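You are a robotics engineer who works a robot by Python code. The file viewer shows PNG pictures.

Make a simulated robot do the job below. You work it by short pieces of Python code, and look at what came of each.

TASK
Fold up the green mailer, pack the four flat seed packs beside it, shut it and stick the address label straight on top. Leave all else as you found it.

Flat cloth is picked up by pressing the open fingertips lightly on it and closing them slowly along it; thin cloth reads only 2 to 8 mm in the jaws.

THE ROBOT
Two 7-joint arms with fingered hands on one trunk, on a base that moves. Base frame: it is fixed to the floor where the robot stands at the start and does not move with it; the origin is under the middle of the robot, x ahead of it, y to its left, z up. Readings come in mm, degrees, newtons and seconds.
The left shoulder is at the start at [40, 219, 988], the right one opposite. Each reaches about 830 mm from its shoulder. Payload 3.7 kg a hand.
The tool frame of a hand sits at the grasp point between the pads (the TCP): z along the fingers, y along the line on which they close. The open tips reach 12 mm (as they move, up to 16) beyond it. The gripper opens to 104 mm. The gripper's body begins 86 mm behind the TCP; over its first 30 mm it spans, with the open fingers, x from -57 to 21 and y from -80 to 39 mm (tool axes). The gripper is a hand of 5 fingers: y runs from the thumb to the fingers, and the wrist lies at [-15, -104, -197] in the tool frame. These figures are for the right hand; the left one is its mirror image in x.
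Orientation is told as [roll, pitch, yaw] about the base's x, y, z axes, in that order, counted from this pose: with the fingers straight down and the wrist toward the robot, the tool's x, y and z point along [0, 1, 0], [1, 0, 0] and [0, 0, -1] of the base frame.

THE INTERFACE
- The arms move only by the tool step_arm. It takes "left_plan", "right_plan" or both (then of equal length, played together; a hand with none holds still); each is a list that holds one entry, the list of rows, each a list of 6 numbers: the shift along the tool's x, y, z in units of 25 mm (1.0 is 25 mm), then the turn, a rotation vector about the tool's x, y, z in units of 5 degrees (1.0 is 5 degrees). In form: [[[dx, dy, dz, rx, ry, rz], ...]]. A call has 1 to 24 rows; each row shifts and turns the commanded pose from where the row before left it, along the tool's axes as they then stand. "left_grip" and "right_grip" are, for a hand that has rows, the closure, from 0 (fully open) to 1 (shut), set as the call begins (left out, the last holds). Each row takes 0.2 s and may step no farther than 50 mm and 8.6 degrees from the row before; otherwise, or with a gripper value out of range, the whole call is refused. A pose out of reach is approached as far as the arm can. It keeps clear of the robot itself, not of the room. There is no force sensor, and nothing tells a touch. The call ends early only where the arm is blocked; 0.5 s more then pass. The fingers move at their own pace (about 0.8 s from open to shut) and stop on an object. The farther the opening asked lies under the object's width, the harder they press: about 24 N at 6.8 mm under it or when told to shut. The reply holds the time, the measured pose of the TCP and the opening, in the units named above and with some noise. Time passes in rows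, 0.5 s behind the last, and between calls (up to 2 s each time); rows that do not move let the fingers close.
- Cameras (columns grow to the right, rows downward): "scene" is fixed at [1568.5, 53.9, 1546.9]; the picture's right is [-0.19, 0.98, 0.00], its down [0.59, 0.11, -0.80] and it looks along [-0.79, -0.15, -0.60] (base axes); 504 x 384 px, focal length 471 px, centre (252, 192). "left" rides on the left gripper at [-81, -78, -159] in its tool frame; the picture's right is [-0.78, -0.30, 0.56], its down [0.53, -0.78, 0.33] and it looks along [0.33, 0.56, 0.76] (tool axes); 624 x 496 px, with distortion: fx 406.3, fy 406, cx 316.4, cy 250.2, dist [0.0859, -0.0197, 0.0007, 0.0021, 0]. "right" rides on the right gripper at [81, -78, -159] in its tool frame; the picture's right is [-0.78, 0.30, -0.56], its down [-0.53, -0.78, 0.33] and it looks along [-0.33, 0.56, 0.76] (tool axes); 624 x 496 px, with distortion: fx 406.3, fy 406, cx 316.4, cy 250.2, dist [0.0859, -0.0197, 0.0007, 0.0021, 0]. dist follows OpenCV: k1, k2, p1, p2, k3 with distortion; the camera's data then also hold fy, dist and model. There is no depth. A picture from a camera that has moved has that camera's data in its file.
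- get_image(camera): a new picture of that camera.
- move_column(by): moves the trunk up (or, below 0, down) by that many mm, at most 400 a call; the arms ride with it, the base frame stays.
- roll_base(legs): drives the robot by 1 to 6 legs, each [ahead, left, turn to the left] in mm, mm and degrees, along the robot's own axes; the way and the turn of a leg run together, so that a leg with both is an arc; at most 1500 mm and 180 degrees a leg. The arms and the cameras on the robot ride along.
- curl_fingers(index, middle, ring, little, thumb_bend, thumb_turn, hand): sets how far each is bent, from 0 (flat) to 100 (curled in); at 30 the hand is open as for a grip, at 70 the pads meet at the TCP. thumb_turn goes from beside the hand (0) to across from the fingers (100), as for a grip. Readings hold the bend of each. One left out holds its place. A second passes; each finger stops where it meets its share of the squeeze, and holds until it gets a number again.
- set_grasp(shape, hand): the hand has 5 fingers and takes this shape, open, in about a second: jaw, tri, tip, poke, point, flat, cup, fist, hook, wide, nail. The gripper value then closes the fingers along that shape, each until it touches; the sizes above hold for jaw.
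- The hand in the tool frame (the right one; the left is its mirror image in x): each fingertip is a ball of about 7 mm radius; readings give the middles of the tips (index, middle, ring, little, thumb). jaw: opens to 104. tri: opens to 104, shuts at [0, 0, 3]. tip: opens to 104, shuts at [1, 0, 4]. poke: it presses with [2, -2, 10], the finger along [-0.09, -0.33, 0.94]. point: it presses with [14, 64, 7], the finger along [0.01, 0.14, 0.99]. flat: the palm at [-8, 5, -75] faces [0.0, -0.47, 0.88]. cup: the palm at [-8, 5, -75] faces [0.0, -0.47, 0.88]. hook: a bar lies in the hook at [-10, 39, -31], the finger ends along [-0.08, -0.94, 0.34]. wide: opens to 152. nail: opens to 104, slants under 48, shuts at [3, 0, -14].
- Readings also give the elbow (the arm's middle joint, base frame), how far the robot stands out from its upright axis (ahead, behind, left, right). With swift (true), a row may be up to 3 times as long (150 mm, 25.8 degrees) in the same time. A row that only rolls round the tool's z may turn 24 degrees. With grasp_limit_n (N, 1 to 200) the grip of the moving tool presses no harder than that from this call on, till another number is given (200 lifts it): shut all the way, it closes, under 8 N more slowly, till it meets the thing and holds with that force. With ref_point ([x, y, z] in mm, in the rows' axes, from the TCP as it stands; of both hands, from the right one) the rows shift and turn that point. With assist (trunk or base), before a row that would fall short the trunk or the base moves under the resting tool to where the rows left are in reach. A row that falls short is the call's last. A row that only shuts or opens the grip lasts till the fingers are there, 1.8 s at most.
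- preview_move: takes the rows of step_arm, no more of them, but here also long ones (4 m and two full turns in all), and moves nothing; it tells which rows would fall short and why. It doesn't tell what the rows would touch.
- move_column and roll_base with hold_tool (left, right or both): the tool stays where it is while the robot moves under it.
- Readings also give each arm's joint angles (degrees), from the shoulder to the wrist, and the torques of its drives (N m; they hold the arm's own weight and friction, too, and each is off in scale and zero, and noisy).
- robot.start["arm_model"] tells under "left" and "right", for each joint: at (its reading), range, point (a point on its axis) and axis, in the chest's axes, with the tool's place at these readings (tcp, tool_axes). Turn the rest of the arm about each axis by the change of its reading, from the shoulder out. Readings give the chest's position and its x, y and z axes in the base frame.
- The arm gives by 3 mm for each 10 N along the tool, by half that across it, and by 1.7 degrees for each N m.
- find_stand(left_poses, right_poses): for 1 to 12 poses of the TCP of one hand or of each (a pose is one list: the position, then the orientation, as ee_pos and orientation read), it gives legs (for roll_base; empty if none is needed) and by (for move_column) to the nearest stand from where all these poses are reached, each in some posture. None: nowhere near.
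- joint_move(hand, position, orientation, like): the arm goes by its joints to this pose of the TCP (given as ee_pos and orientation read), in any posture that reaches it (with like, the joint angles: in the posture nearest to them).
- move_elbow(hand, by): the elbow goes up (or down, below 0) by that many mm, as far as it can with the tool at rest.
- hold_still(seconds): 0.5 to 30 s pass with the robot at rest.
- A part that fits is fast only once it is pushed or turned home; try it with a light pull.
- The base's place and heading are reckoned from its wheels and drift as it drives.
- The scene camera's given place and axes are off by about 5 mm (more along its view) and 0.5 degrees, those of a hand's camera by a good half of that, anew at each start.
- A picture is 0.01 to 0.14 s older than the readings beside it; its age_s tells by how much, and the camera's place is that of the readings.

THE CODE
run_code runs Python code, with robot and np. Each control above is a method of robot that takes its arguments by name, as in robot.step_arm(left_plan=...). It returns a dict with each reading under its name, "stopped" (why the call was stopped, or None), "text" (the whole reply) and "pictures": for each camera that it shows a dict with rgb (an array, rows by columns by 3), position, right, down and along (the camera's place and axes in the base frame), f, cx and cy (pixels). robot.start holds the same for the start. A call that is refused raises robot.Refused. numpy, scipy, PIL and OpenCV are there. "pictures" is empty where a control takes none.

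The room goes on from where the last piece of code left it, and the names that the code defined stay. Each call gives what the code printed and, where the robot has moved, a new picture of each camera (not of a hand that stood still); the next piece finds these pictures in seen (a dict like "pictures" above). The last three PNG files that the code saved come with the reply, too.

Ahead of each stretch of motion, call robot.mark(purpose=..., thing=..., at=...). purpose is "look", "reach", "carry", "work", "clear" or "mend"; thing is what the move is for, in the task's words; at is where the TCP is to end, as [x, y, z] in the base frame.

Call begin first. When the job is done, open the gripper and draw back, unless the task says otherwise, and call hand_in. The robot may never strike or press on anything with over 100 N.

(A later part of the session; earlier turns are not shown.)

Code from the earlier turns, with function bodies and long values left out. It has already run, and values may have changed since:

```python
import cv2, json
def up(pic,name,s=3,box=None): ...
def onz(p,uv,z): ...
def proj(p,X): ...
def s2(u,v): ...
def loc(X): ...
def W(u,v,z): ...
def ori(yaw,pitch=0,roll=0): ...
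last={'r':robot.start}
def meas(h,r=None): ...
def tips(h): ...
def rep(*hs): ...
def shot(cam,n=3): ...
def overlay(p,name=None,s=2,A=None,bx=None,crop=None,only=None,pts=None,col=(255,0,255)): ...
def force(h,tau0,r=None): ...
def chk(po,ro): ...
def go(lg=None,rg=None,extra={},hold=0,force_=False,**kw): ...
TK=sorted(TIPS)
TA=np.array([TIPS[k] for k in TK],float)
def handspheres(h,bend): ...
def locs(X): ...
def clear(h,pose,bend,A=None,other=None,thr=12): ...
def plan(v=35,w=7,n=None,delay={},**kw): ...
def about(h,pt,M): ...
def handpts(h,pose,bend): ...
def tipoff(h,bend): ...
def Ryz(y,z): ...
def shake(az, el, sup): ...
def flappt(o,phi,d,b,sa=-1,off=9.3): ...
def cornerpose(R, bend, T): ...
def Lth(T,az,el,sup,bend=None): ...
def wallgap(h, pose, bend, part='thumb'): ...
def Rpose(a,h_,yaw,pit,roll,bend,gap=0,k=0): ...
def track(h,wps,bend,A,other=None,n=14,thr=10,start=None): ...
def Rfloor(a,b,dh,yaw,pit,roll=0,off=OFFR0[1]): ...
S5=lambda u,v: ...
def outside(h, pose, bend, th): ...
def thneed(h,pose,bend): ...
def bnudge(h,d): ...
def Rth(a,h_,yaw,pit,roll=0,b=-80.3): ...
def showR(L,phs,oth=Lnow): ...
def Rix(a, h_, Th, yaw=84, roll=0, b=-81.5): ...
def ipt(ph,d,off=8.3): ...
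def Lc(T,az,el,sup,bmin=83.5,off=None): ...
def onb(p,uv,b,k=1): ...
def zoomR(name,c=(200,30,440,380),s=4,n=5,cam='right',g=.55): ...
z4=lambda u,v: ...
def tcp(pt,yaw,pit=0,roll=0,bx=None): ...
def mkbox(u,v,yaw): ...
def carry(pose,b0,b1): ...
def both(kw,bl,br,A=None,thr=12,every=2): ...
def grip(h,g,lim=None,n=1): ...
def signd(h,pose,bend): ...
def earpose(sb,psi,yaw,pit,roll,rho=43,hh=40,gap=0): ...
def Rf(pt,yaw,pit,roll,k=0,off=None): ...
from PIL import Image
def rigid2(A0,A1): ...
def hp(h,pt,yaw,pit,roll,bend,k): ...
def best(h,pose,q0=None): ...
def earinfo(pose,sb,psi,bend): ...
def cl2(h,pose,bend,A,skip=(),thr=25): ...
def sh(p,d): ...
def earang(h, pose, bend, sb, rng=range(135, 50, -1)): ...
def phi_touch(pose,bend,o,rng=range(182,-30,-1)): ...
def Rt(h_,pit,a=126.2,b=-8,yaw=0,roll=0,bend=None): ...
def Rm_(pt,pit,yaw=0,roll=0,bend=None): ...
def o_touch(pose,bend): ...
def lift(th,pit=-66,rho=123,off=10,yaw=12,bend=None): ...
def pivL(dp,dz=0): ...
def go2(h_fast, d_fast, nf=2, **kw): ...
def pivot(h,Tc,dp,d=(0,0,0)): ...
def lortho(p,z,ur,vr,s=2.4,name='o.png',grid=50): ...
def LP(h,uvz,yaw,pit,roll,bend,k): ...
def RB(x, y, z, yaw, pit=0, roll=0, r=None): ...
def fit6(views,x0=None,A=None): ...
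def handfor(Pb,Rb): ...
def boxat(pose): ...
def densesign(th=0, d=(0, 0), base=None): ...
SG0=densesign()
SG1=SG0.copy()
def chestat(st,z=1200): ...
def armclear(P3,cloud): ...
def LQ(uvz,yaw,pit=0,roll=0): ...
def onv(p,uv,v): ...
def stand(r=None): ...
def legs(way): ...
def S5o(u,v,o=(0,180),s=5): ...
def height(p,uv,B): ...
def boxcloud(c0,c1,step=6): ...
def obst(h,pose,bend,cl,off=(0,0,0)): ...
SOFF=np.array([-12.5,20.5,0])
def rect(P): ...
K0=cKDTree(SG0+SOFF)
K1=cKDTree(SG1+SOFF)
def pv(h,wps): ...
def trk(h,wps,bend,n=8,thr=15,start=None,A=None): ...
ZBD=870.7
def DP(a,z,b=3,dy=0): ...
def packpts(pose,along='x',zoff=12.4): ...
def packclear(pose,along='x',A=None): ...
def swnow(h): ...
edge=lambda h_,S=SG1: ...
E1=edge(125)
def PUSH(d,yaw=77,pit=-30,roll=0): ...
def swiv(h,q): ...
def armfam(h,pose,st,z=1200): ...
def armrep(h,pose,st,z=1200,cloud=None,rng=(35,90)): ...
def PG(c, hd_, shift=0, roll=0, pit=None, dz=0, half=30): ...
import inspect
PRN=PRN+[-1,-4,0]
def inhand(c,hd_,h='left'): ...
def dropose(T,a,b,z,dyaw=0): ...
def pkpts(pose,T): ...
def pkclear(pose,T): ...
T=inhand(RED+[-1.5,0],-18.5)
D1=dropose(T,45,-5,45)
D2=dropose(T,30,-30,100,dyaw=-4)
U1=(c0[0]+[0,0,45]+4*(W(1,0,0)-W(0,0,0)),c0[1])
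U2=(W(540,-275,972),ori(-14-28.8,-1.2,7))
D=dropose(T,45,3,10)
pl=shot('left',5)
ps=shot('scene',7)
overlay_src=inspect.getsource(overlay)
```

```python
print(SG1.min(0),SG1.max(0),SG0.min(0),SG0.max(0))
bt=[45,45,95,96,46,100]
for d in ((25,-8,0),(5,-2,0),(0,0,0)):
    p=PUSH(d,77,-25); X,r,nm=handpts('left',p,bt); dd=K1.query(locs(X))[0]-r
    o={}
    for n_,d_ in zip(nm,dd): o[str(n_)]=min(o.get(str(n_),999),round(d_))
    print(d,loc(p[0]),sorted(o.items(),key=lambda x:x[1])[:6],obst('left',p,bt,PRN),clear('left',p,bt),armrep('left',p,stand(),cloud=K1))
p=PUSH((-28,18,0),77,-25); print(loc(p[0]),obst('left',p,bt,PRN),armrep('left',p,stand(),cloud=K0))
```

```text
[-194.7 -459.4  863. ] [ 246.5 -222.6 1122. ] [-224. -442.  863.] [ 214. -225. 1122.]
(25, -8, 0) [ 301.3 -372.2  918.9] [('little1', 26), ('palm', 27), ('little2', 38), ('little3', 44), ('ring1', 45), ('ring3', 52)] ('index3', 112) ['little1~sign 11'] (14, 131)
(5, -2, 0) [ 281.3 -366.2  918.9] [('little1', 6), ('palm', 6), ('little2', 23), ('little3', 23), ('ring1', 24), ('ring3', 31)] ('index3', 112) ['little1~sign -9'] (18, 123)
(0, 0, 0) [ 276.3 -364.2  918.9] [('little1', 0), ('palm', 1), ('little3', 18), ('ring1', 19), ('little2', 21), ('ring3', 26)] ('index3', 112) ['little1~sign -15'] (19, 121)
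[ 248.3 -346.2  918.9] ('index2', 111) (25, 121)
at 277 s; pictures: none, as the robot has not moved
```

```python
P0=PUSH((16,-6,0),77,-25)
wps=[LQ((560,-380,995),18,-8,5),LQ((400,-385,965),60,-20,0),P0]
po,ro=plan(left=wps,v=40,w=7.5); print(chk(po,ro))
ok=True
for p in po['left']:
    c=clear('left',p,bt,thr=15); o=obst('left',p,bt,PRN); print(loc(p[0]),c,o)
robot.mark(purpose='mend',thing='sign that I nudged earlier',at=[float(x) for x in PUSH((-28,18,0),77,-25)[0]])
go(left=wps,v=40,w=7.5)
rep('left'); pl=shot('left',5); ps=shot('scene',5); up(pl,'a.png',2); up(ps,'b.png',5,(0,30,300,330))
```

```text
(13, ['every row is in reach'])
[ 626.3 -392.2  983.7] [] ('thumb2', 219)
[ 594.8 -385.1  991.2] [] ('thumb2', 200)
[ 564.9 -380.4  994.9] [] ('little2', 182)
[ 537.5 -379.1  994.3] [] ('little2', 168)
[ 511.9 -379.6  991.6] [] ('little1', 157)
[ 487.1 -381.4  987.2] [] ('middle3', 146)
[ 462.4 -383.4  981.5] [] ('middle3', 134)
[ 436.7 -385.   974.8] [] ('middle3', 127)
[ 409.2 -385.3  967.4] [] ('middle3', 124)
[ 378.9 -383.4  958.3] [] ('middle3', 120)
[ 345.7 -379.2  944.5] [] ('middle3', 113)
[ 310.4 -373.4  927.7] [] ('middle3', 110)
[ 292.3 -370.2  918.9] ['little1~sign 2'] ('index3', 112)
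left P [ 772.4 -467.   921.2] err [-2.4 -0.8  2.3] [ 0.1  0.  -0.4] gap 63.0 bend [45.0, 45.0, 95.0, 96.0, 46.0, 100.0] 
   q [88.1, 114.7, -122.1, 129.0, -10.5, -11.3, 83.8] elbow [440.7, -755.3, 1191.5]
t 280.3 chest [905.6, -987.8, 1196.5] base [907.9, -988.5, 54.8]
at 280 s; pictures: scene, left, a.png, b.png
```

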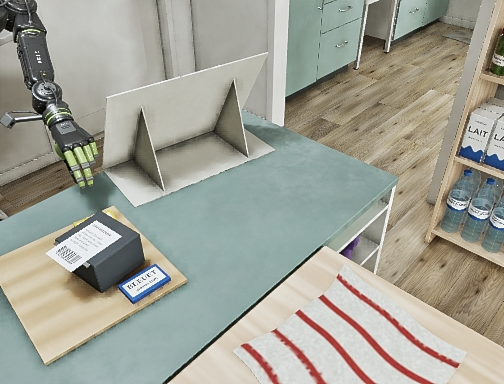

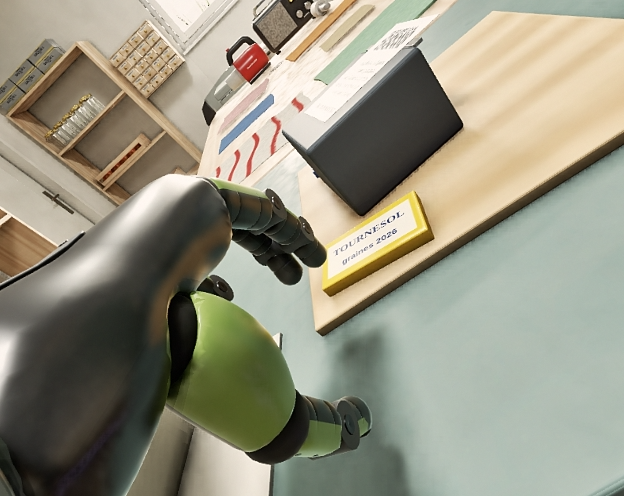

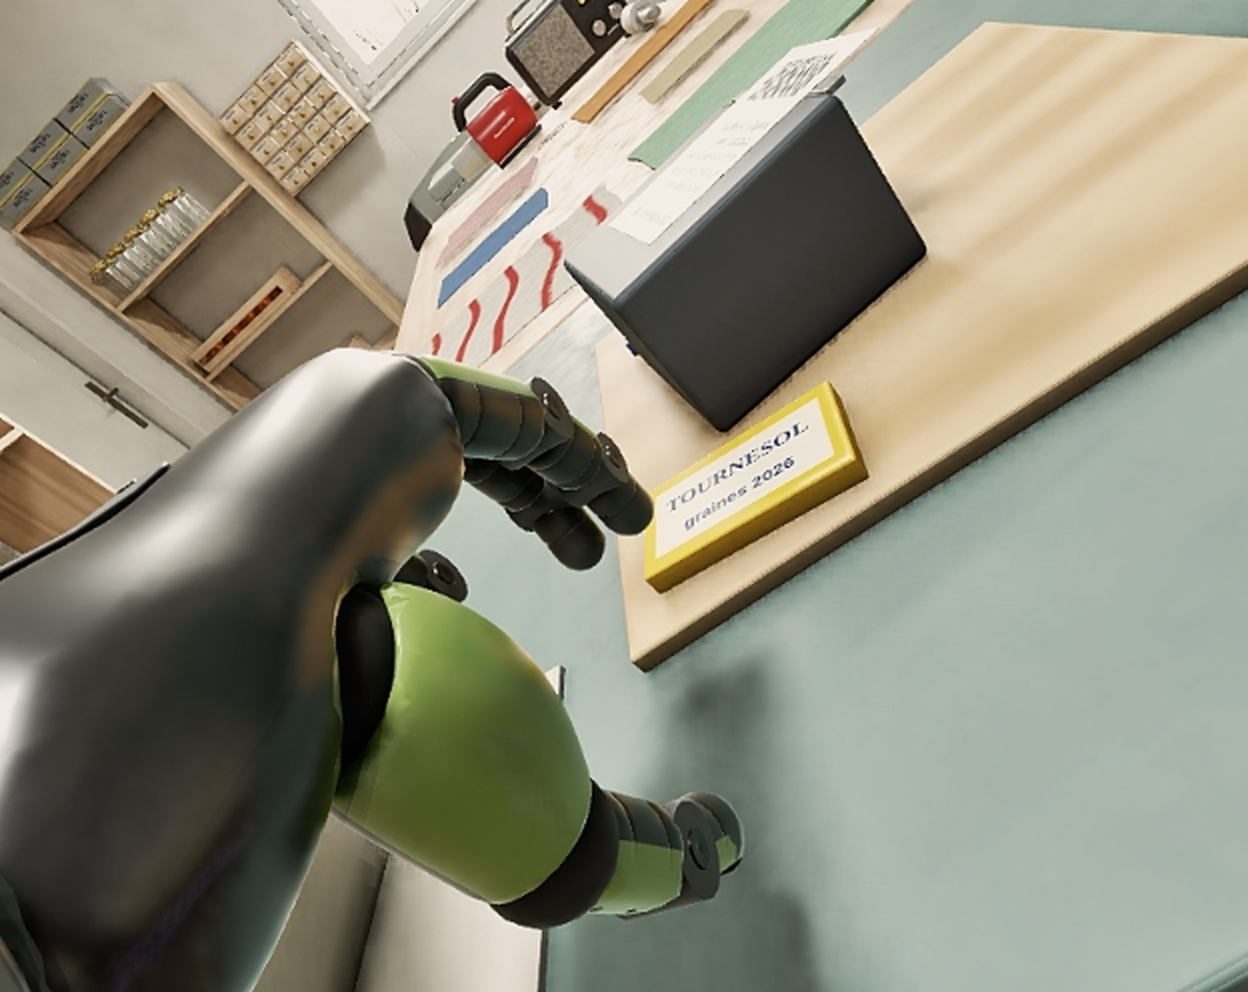

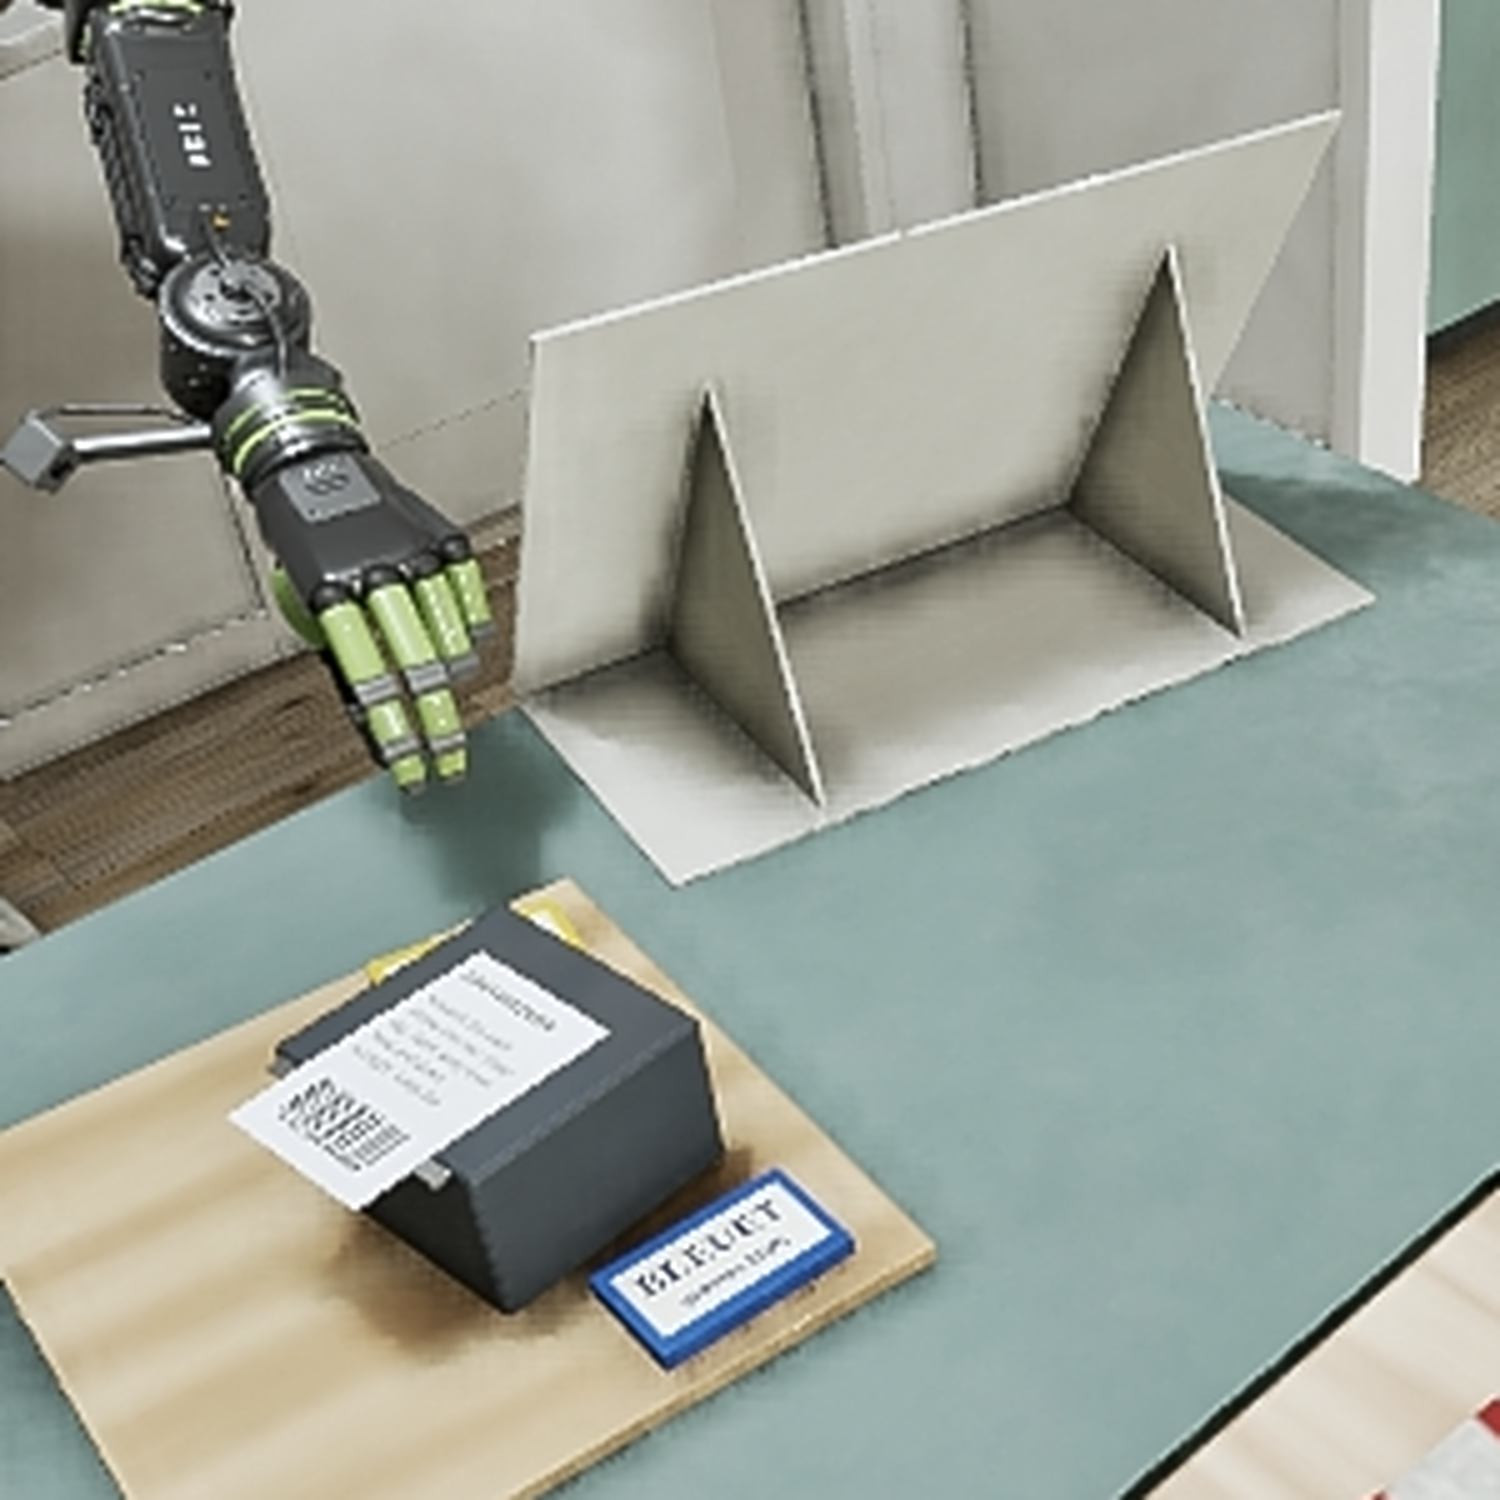

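```python
plY=pl
t0=np.array(last['r']['left_joint torques'])
go(left=[PUSH((-24,13,0),77,-25)],v=8)
rep('left'); print(force('left',t0)); ps=shot('scene',5)
im=cv2.resize(ps['rgb'][30:330,0:300],None,fx=5,fy=5,interpolation=cv2.INTER_CUBIC)
for x,y in ((126,93),(274,48),(283,142),(153,203)): cv2.circle(im,(int((x+.5)*5),int((y-30+.5)*5)),5,(255,0,0),-1)
Image.fromarray(im).save('b.png')
```

```text
left P [ 747.3 -430.5  919.9] err [-1.6 -0.2  1. ] [ 0.2  0.1 -0.3] gap 63.0 bend [45.0, 45.0, 95.0, 96.0, 46.0, 100.0] 
   q [86.5, 112.9, -118.2, 120.5, -8.3, -4.1, 84.2] elbow [444.1, -742.3, 1195.8]
t 282.0 chest [905.6, -987.8, 1196.5] base [907.9, -988.5, 54.8]
[ 1.3 -0.2 -2.1]
at 282 s; pictures: scene, left, b.png
```

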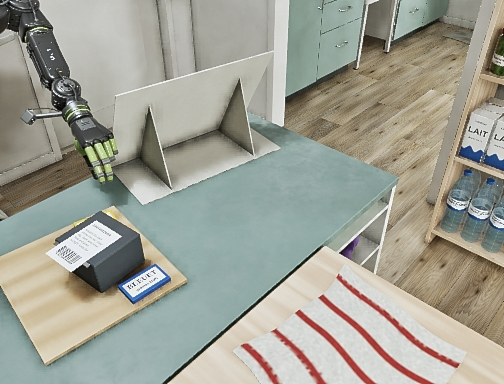

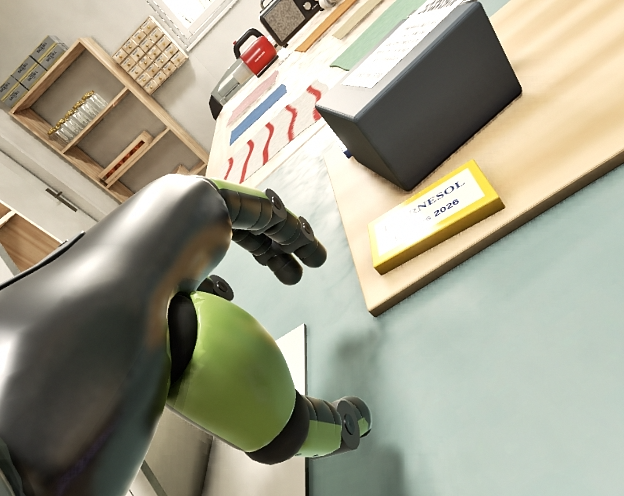

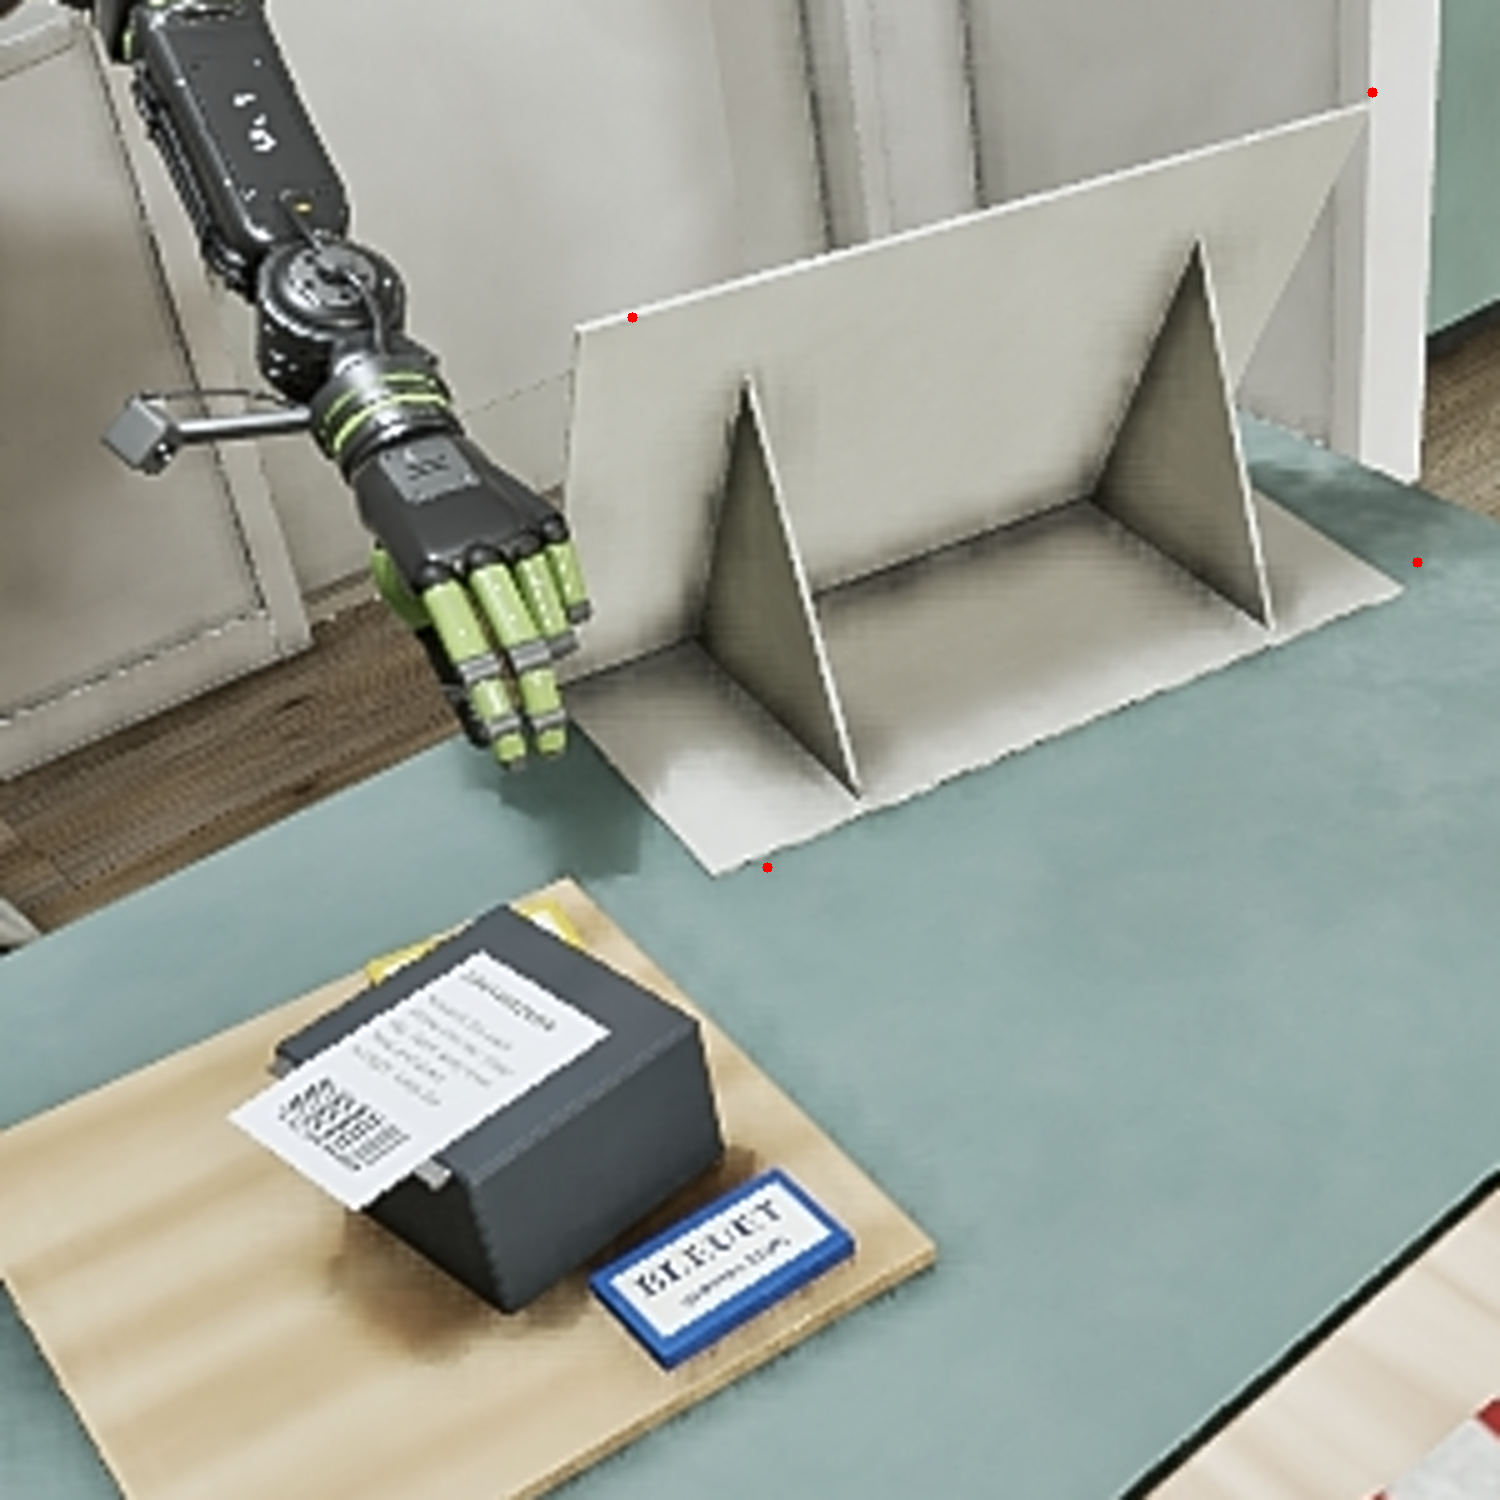

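```python
go(left=[PUSH((-39,24,0),77,-25)],v=7)
rep('left'); ps=shot('scene',5); plY2=shot('left',5)
im=cv2.resize(ps['rgb'][30:330,0:300],None,fx=5,fy=5,interpolation=cv2.INTER_CUBIC)
for x,y in ((126,93),(274,48),(283,142),(153,203)): cv2.circle(im,(int((x+.5)*5),int((y-30+.5)*5)),5,(255,0,0),-1)
Image.fromarray(im).save('b.png')
lortho(plY,880.7,(260,480),(-330,-170),s=5,name='c.png',grid=20)
lortho(plY2,880.7,(260,480),(-330,-170),s=5,name='d.png',grid=20)
```

```text
left P [ 739.2 -414.4  918.9] err [-1.9 -1.   0. ] [ 0.3  0.1 -0.3] gap 63.0 bend [45.0, 45.0, 95.0, 96.0, 46.0, 100.0] 
   q [86.5, 111.5, -117.4, 116.6, -7.6, -1.4, 84.4] elbow [445.9, -737.5, 1195.2]
t 283.3 chest [905.7, -987.8, 1196.5] base [907.9, -988.5, 54.8]
at 283 s; pictures: scene, left, b.png, c.png, d.png
```

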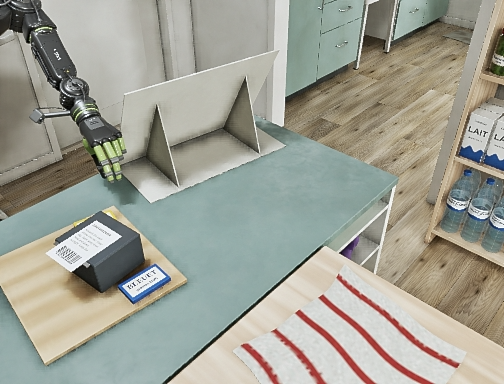

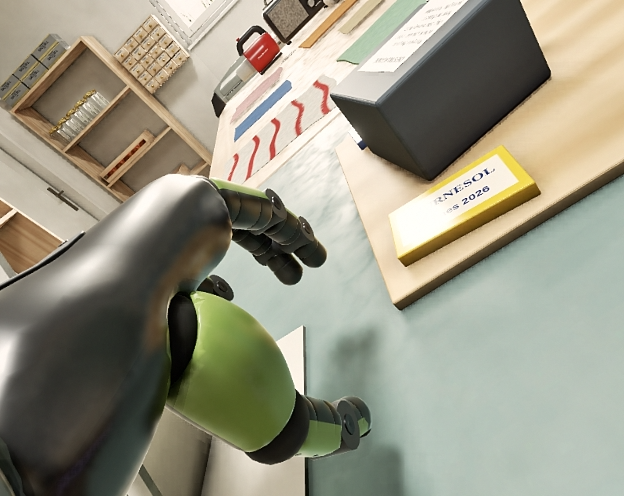

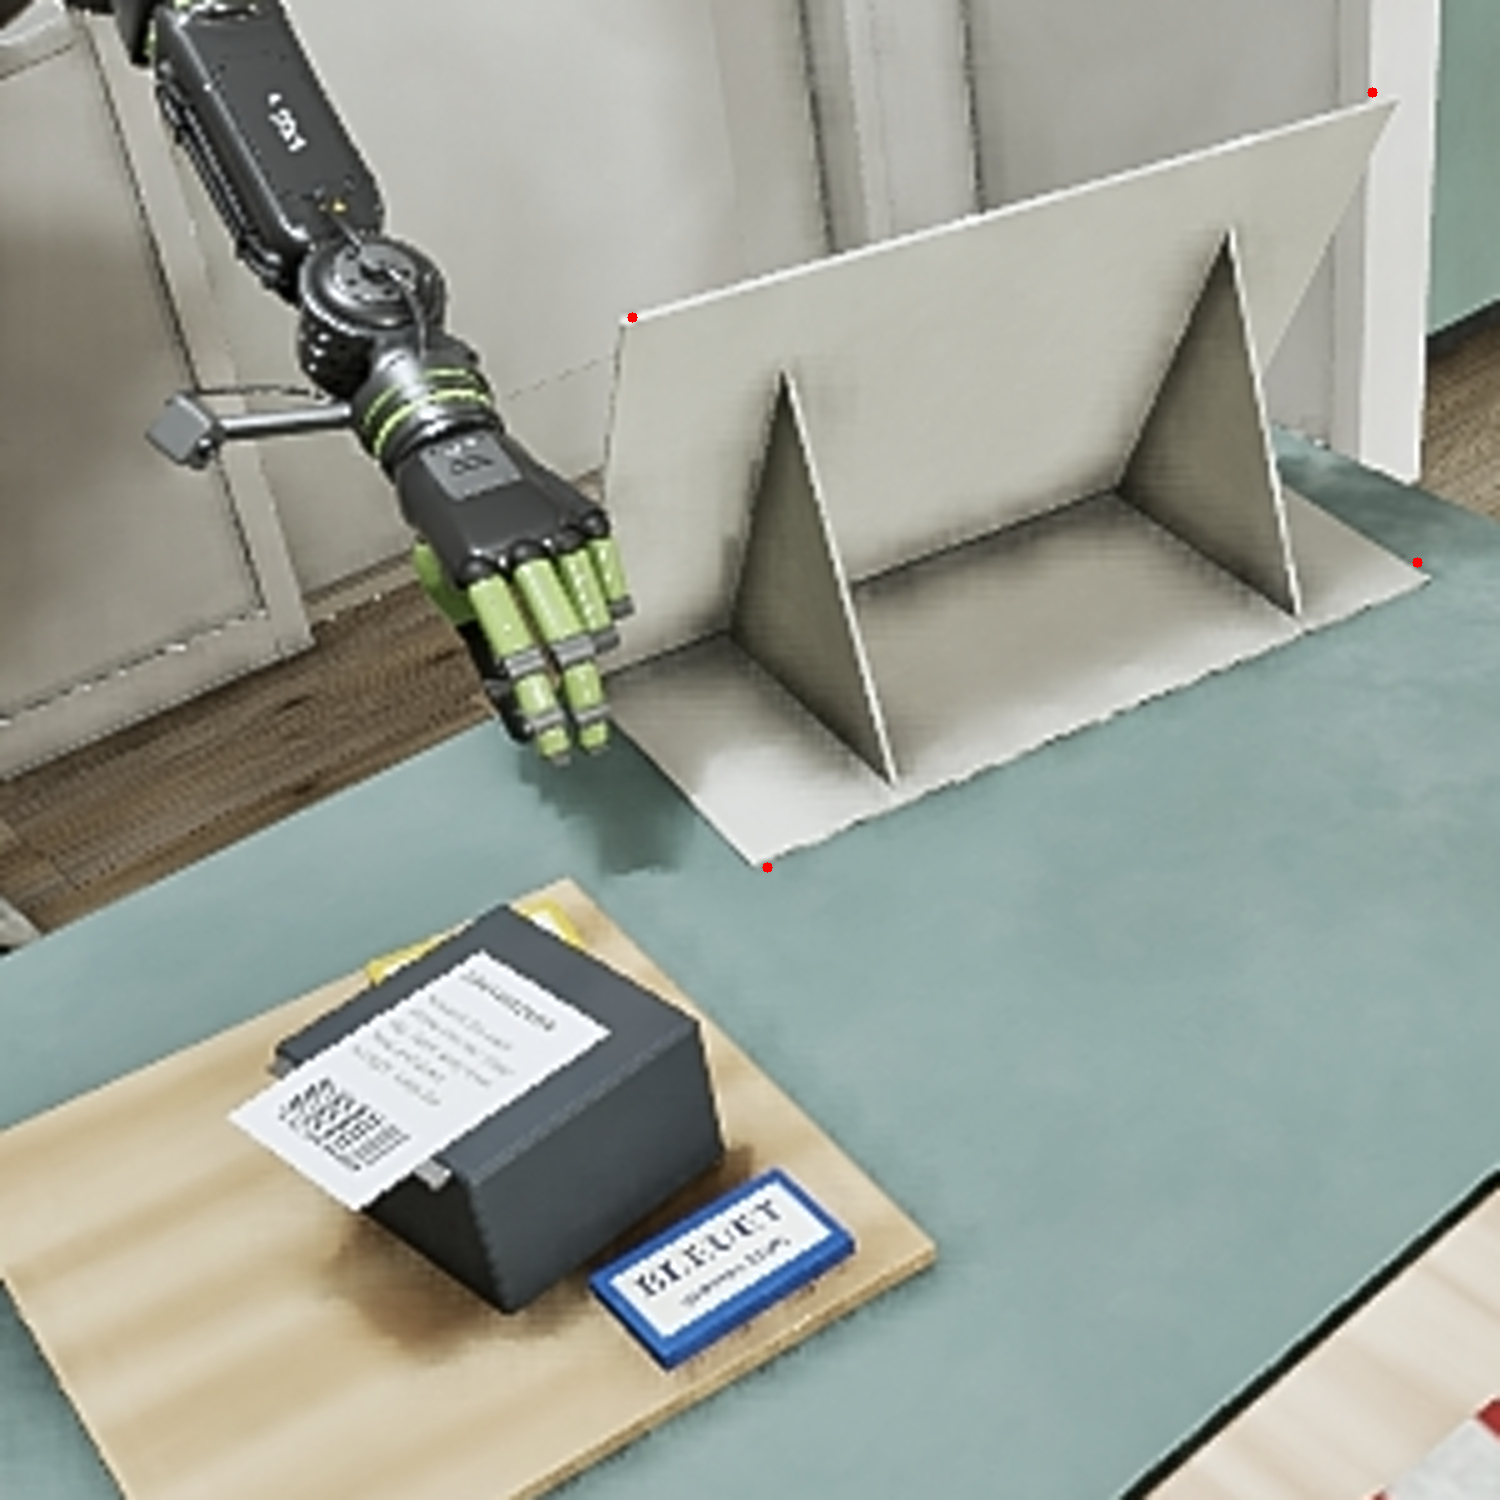

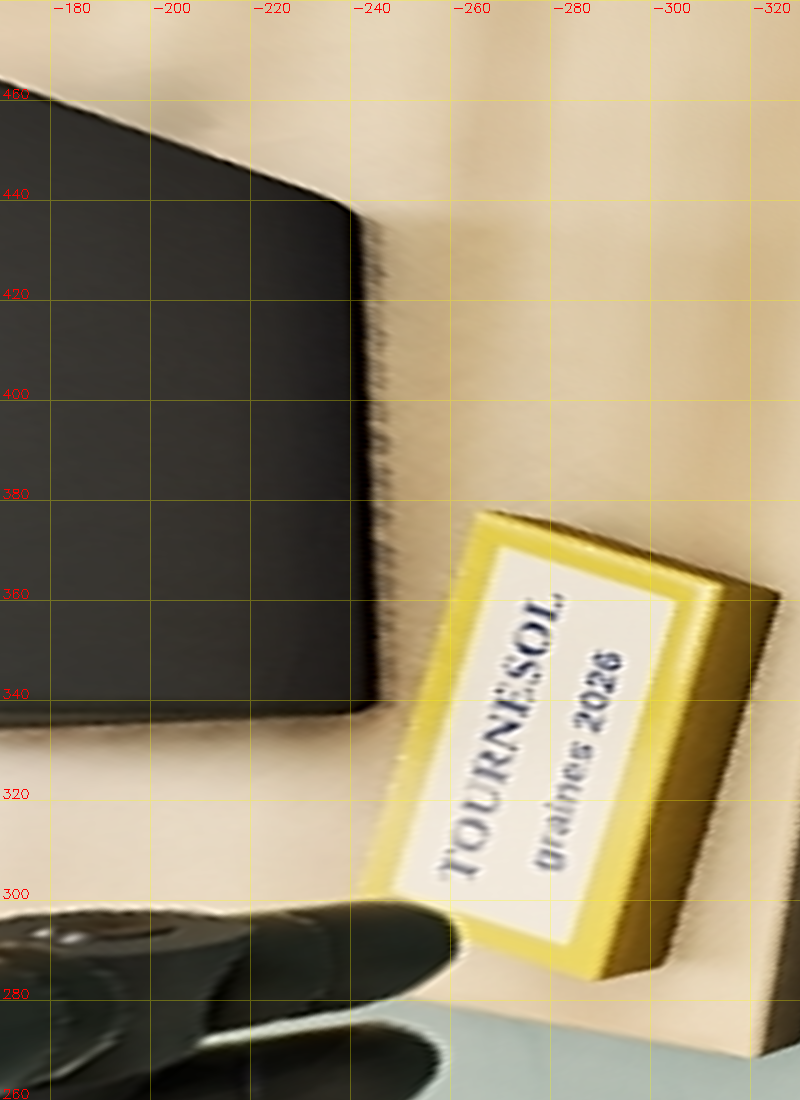

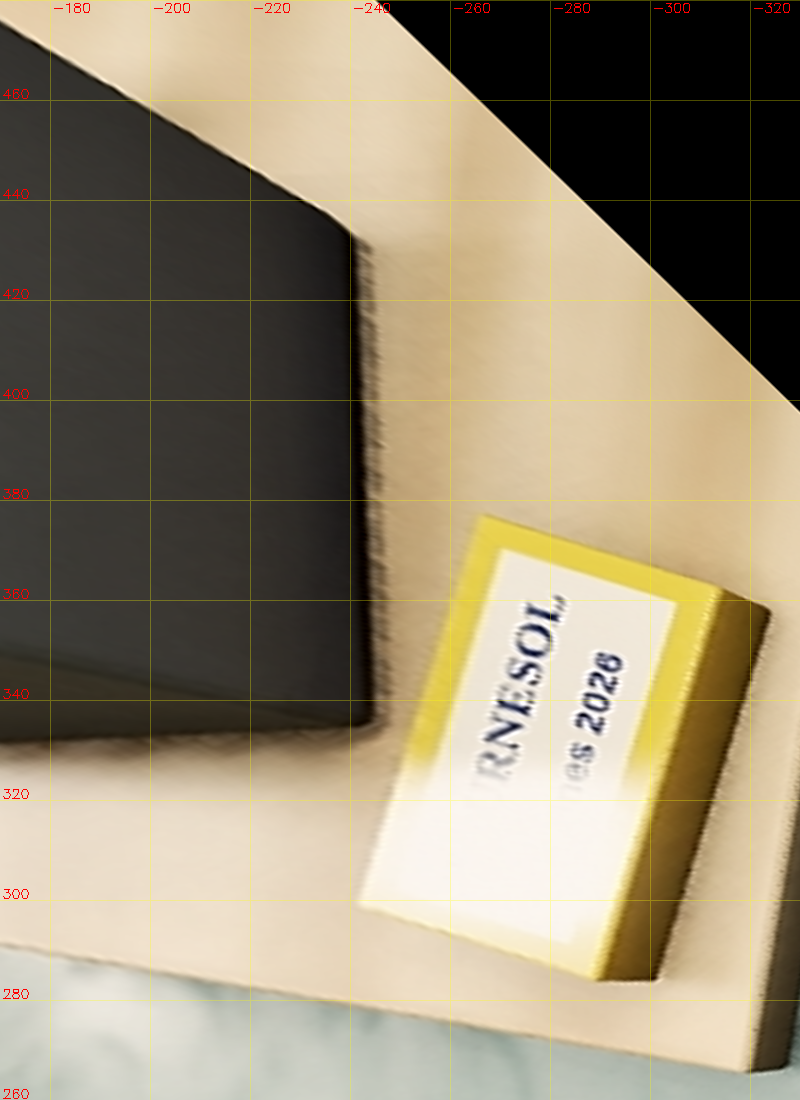

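```python
YEL=np.array([330.8,-277.9])
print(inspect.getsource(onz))
for nm_,px,z in (('bot near',(724,432),ZBD),('bot far',(929,254),ZBD),('top near',(617,304),941),('top far',(835,93),941),('top back',(565,263),941)):
    print(nm_,loc(onz(plY,*s2(*px),z)) if True else None)
print(PRN.min(0),PRN.max(0))
lortho(plY,941,(300,500),(-260,-80),s=5,name='c.png',grid=20)
up(plY,'a.png',5,(270,0,480,230))
```

```text
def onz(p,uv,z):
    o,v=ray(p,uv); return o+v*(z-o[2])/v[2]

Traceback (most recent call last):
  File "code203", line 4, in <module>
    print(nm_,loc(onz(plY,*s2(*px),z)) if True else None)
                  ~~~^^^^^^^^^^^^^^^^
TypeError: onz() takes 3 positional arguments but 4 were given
at 283 s; pictures: none, as the robot has not moved
```

```python
for nm_,px,z in (('bot near',(724,432),ZBD),('bot far',(929,254),ZBD),('top near',(617,304),941),('top far',(835,93),941),('top back',(565,263),941)):
    print(nm_,loc(onz(plY,s2(*px),z)))
print(PRN.min(0),PRN.max(0))
lortho(plY,941,(300,500),(-260,-80),s=5,name='c.png',grid=20)
up(plY,'a.png',5,(270,0,480,230))
```

```text
bot near [ 338.7 -225.7  870.7]
bot far [ 443.9 -224.8  870.7]
top near [ 339.5 -223.4  941. ]
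top far [ 447.6 -215.4  941. ]
top back [ 334.2 -110.3  941. ]
[ 338. -220.  871.] [ 478. -102.  944.]
at 283 s; pictures: c.png, a.png
```

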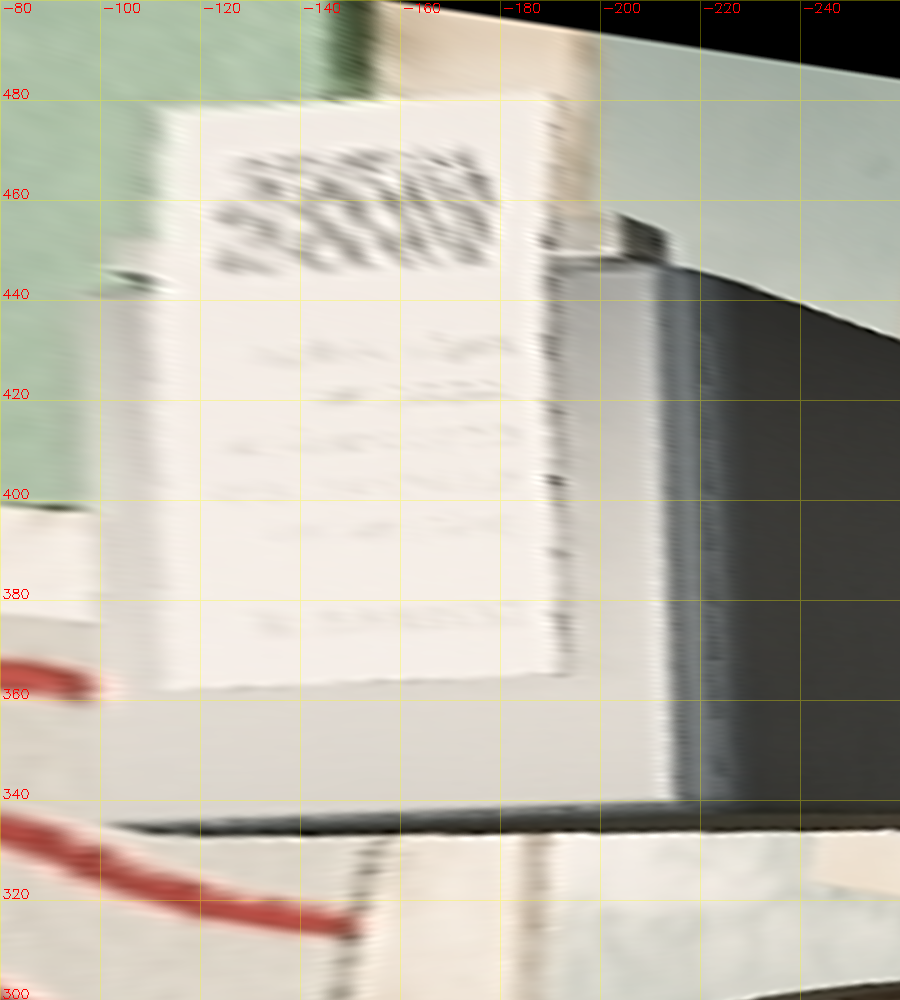

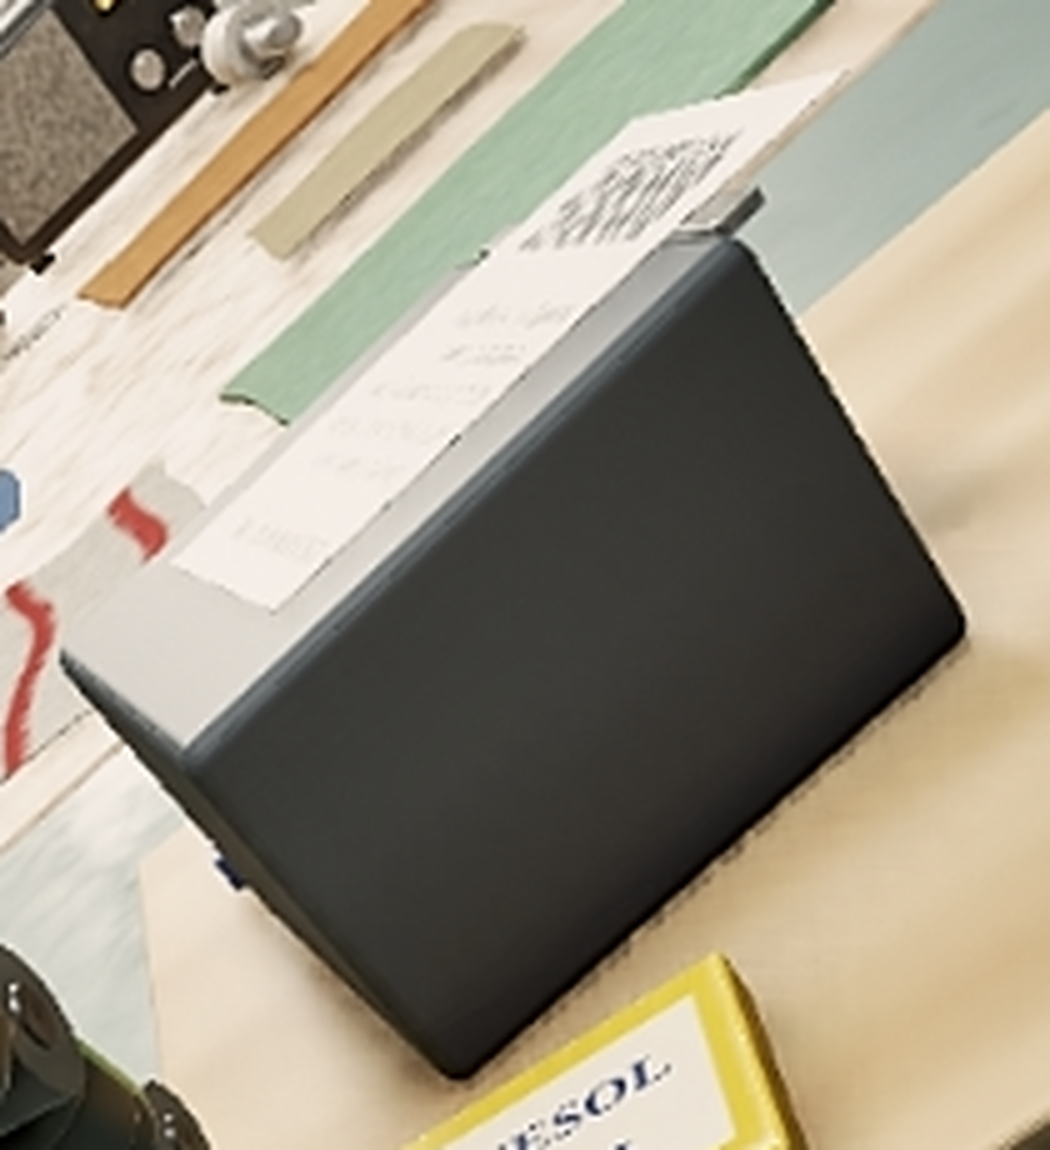

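```python
PRN=np.vstack([boxcloud((336,-224,871),(447,-104,942),4),boxcloud((447,-210,936),(456,-108,942),3),boxcloud((364,-196,943),(480,-117,944),4)])
def drawhand(p,h,bend,name,s=3,crop=None,only=('index','thumb')):
    X,r,nm=handpts(h,meas(h),bend); im=cv2.resize(p['rgb'],None,fx=s,fy=s,interpolation=cv2.INTER_CUBIC)
    for x,r_,n_ in zip(X,r,nm):
        if not n_.startswith(only): continue
        u=(proj(p,x[None])[0]+.5)*s; d=np.linalg.norm(x-p['position']); cv2.circle(im,(int(u[0]),int(u[1])),int(r_/d*406*s),(255,0,255),1)
    if crop: im=im[crop[1]*s:crop[3]*s,crop[0]*s:crop[2]*s]
    Image.fromarray(im).save(name)
drawhand(plY2,'left',bt,'a.png',4,(130,140,420,490))
print(TK); print(np.round(TA[:,[0,1,4]],1).reshape(len(TK),-1))
P_,r_,nm_=handspheres('left',[46,46,95,95,46,100]); print(np.round(P_[[n.startswith('index') for n in nm_]],0))
for s_ in (0,8,15,22):
  for ro_ in (0,-8):
    G=PG(YEL,72.5,shift=s_,roll=ro_); print(s_,ro_,obst('left',G,[47,47,95,95,47,100],PRN),obst('left',G,[52,52,100,100,52,100],PRN),obst('left',G,[47,47,95,95,47,100],SG0),armrep('left',G,stand()))
```

```text
[0, 15, 30, 50, 70, 85, 100]
[[ 10.4  96.  -24.  -10.  100.  -24.    0.  -83.  -14. ]
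 [  6.   83.  -14.  -11.   83.  -13.    0.  -72.   -4. ]
 [  6.   58.    3.  -11.   59.    4.    0.  -60.    2. ]
 [  6.   32.    7.  -11.   32.    7.    0.  -33.    6. ]
 [  6.    7.    4.  -11.    7.    4.    0.   -8.    3. ]
 [  5.  -12.  -25.  -10.  -12.  -25.    0.   -5.  -10. ]
 [  6.   -7.  -56.   -9.   -7.  -57.    0.   -5.  -20. ]]
[[-13.  16. -68.]
 [-12.  21. -63.]
 [-12.  25. -58.]
 [-11.  30. -54.]
 [-11.  35. -49.]
 [-10.  39. -44.]
 [-10.  44. -39.]
 [-10.  44. -39.]
 [ -9.  44. -32.]
 [ -9.  44. -25.]
 [ -8.  44. -19.]
 [ -7.  44. -12.]
 [ -7.  44. -12.]
 [ -7.  42.  -6.]
 [ -6.  39.   0.]
 [ -6.  37.   6.]]
0 0 ('middle1', -1) ('middle1', 1) ('wrist', 38) (34, 57)
0 -8 ('middle1', -1) ('middle1', 1) ('wrist', 12) (39, 30)
8 0 ('middle1', 1) ('middle1', 3) ('wrist', 31) (35, 49)
8 -8 ('index1', 2) ('index1', 4) ('wrist', 4) (40, 23)
15 0 ('index1', 2) ('index1', 4) ('wrist', 24) (36, 43)
15 -8 ('index1', 0) ('index1', 2) ('wrist', -2) (42, 17)
22 0 ('index1', 1) ('index1', 3) ('wrist', 18) (38, 36)
22 -8 ('index2', 2) ('index1', 4) ('wrist', -8) (43, 11)
at 283 s; pictures: a.png
```

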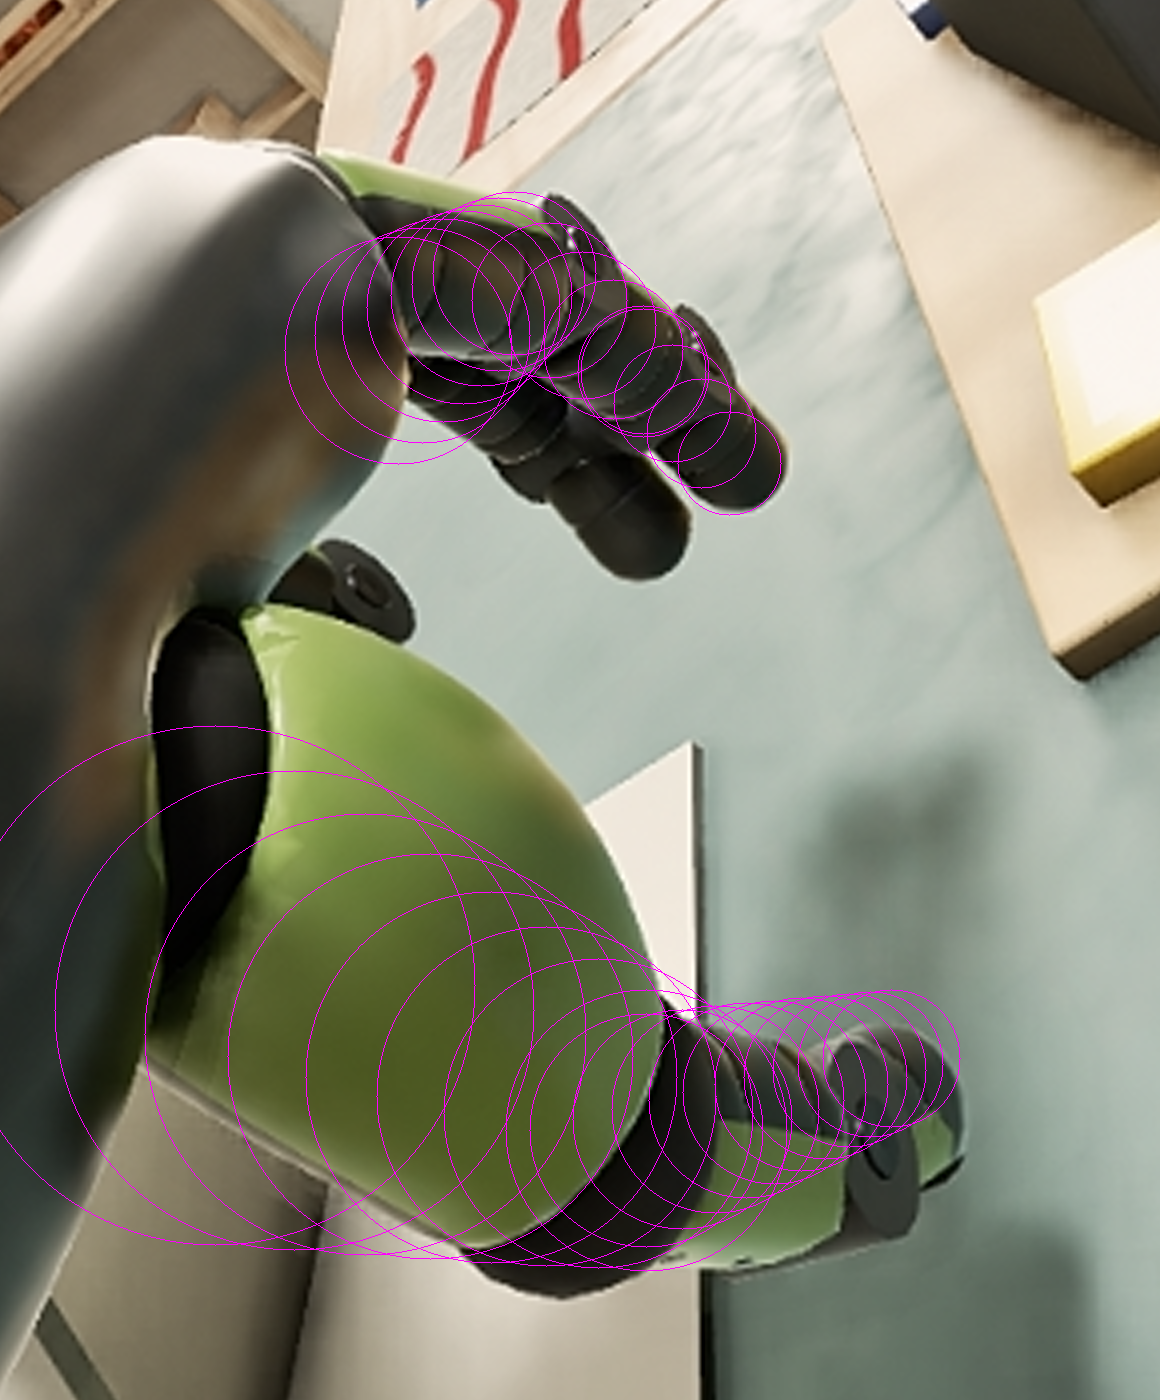

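```python
def offy(G,d): return (G[0]+G[1][:,1]*[1,1,0]*d,G[1])
GY=offy(PG(YEL,72.5,shift=6,roll=0),-3)
HY=(GY[0]+[0,0,24],GY[1]); HY=offy(HY,-2)
wps=[PUSH((-5,20,6),76,-22),(W(305,-300,925),ori(73.5-28.8,-8,0)),HY]
po,ro=plan(left=wps,v=25,w=6); print(chk(po,ro))
for p in po['left']: print(loc(p[0]),obst('left',p,bt,PRN),obst('left',p,bt,SG0),round(locs(handpts('left',p,bt)[0])[:,2].min()))
print(obst('left',GY,[47,47,95,95,47,100],PRN))
robot.mark(purpose='reach',thing='yellow seed pack',at=[float(x) for x in GY[0]])
go(left=wps,v=25,w=6,lg=0.42)
rep('left'); pl=shot('left',5); up(pl,'a.png',2)
im=lortho(pl,880.7,(260,420),(-340,-190),s=5,name='c.png',grid=20); print(locs(tips('left')))
```

```text
(7, ['every row is in reach'])
[ 248.8 -346.1  920.8] ('index2', 106) ('palm', -12) 900
[ 268.6 -349.5  923.7] ('index2', 97) ('palm', 4) 904
[ 282.3 -336.7  924.4] ('index2', 77) ('palm', 15) 908
[ 294.1 -316.7  924.9] ('index2', 52) ('palm', 21) 911
[ 305.8 -299.1  924.9] ('index2', 29) ('palm', 29) 915
[ 317.7 -286.4  914. ] ('middle2', 13) ('cuff', 44) 906
[ 323.6 -280.9  905.2] ('middle2', 4) ('wrist', 40) 899
('middle1', 3)
left P [ 843.6 -402.8  904. ] err [-1.6  0.2 -1.2] [ 0.1  0.1 -0.4] gap 59.3 bend [47.0, 47.0, 95.0, 96.0, 48.0, 100.0] 
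   q [27.2, 84.8, -42.8, 112.4, 65.0, -41.1, 23.1] elbow [512.2, -623.1, 1167.1]
t 285.3 chest [906.8, -987.2, 1197.0] base [907.9, -988.5, 54.8]
[[ 341.8 -249.   901.2]
 [ 325.7 -243.2  901.4]
 [ 295.5 -281.8  959.3]
 [ 283.3 -280.2  966.1]
 [ 310.  -317.7  900.8]]
at 285 s; pictures: scene, left, a.png, c.png
```

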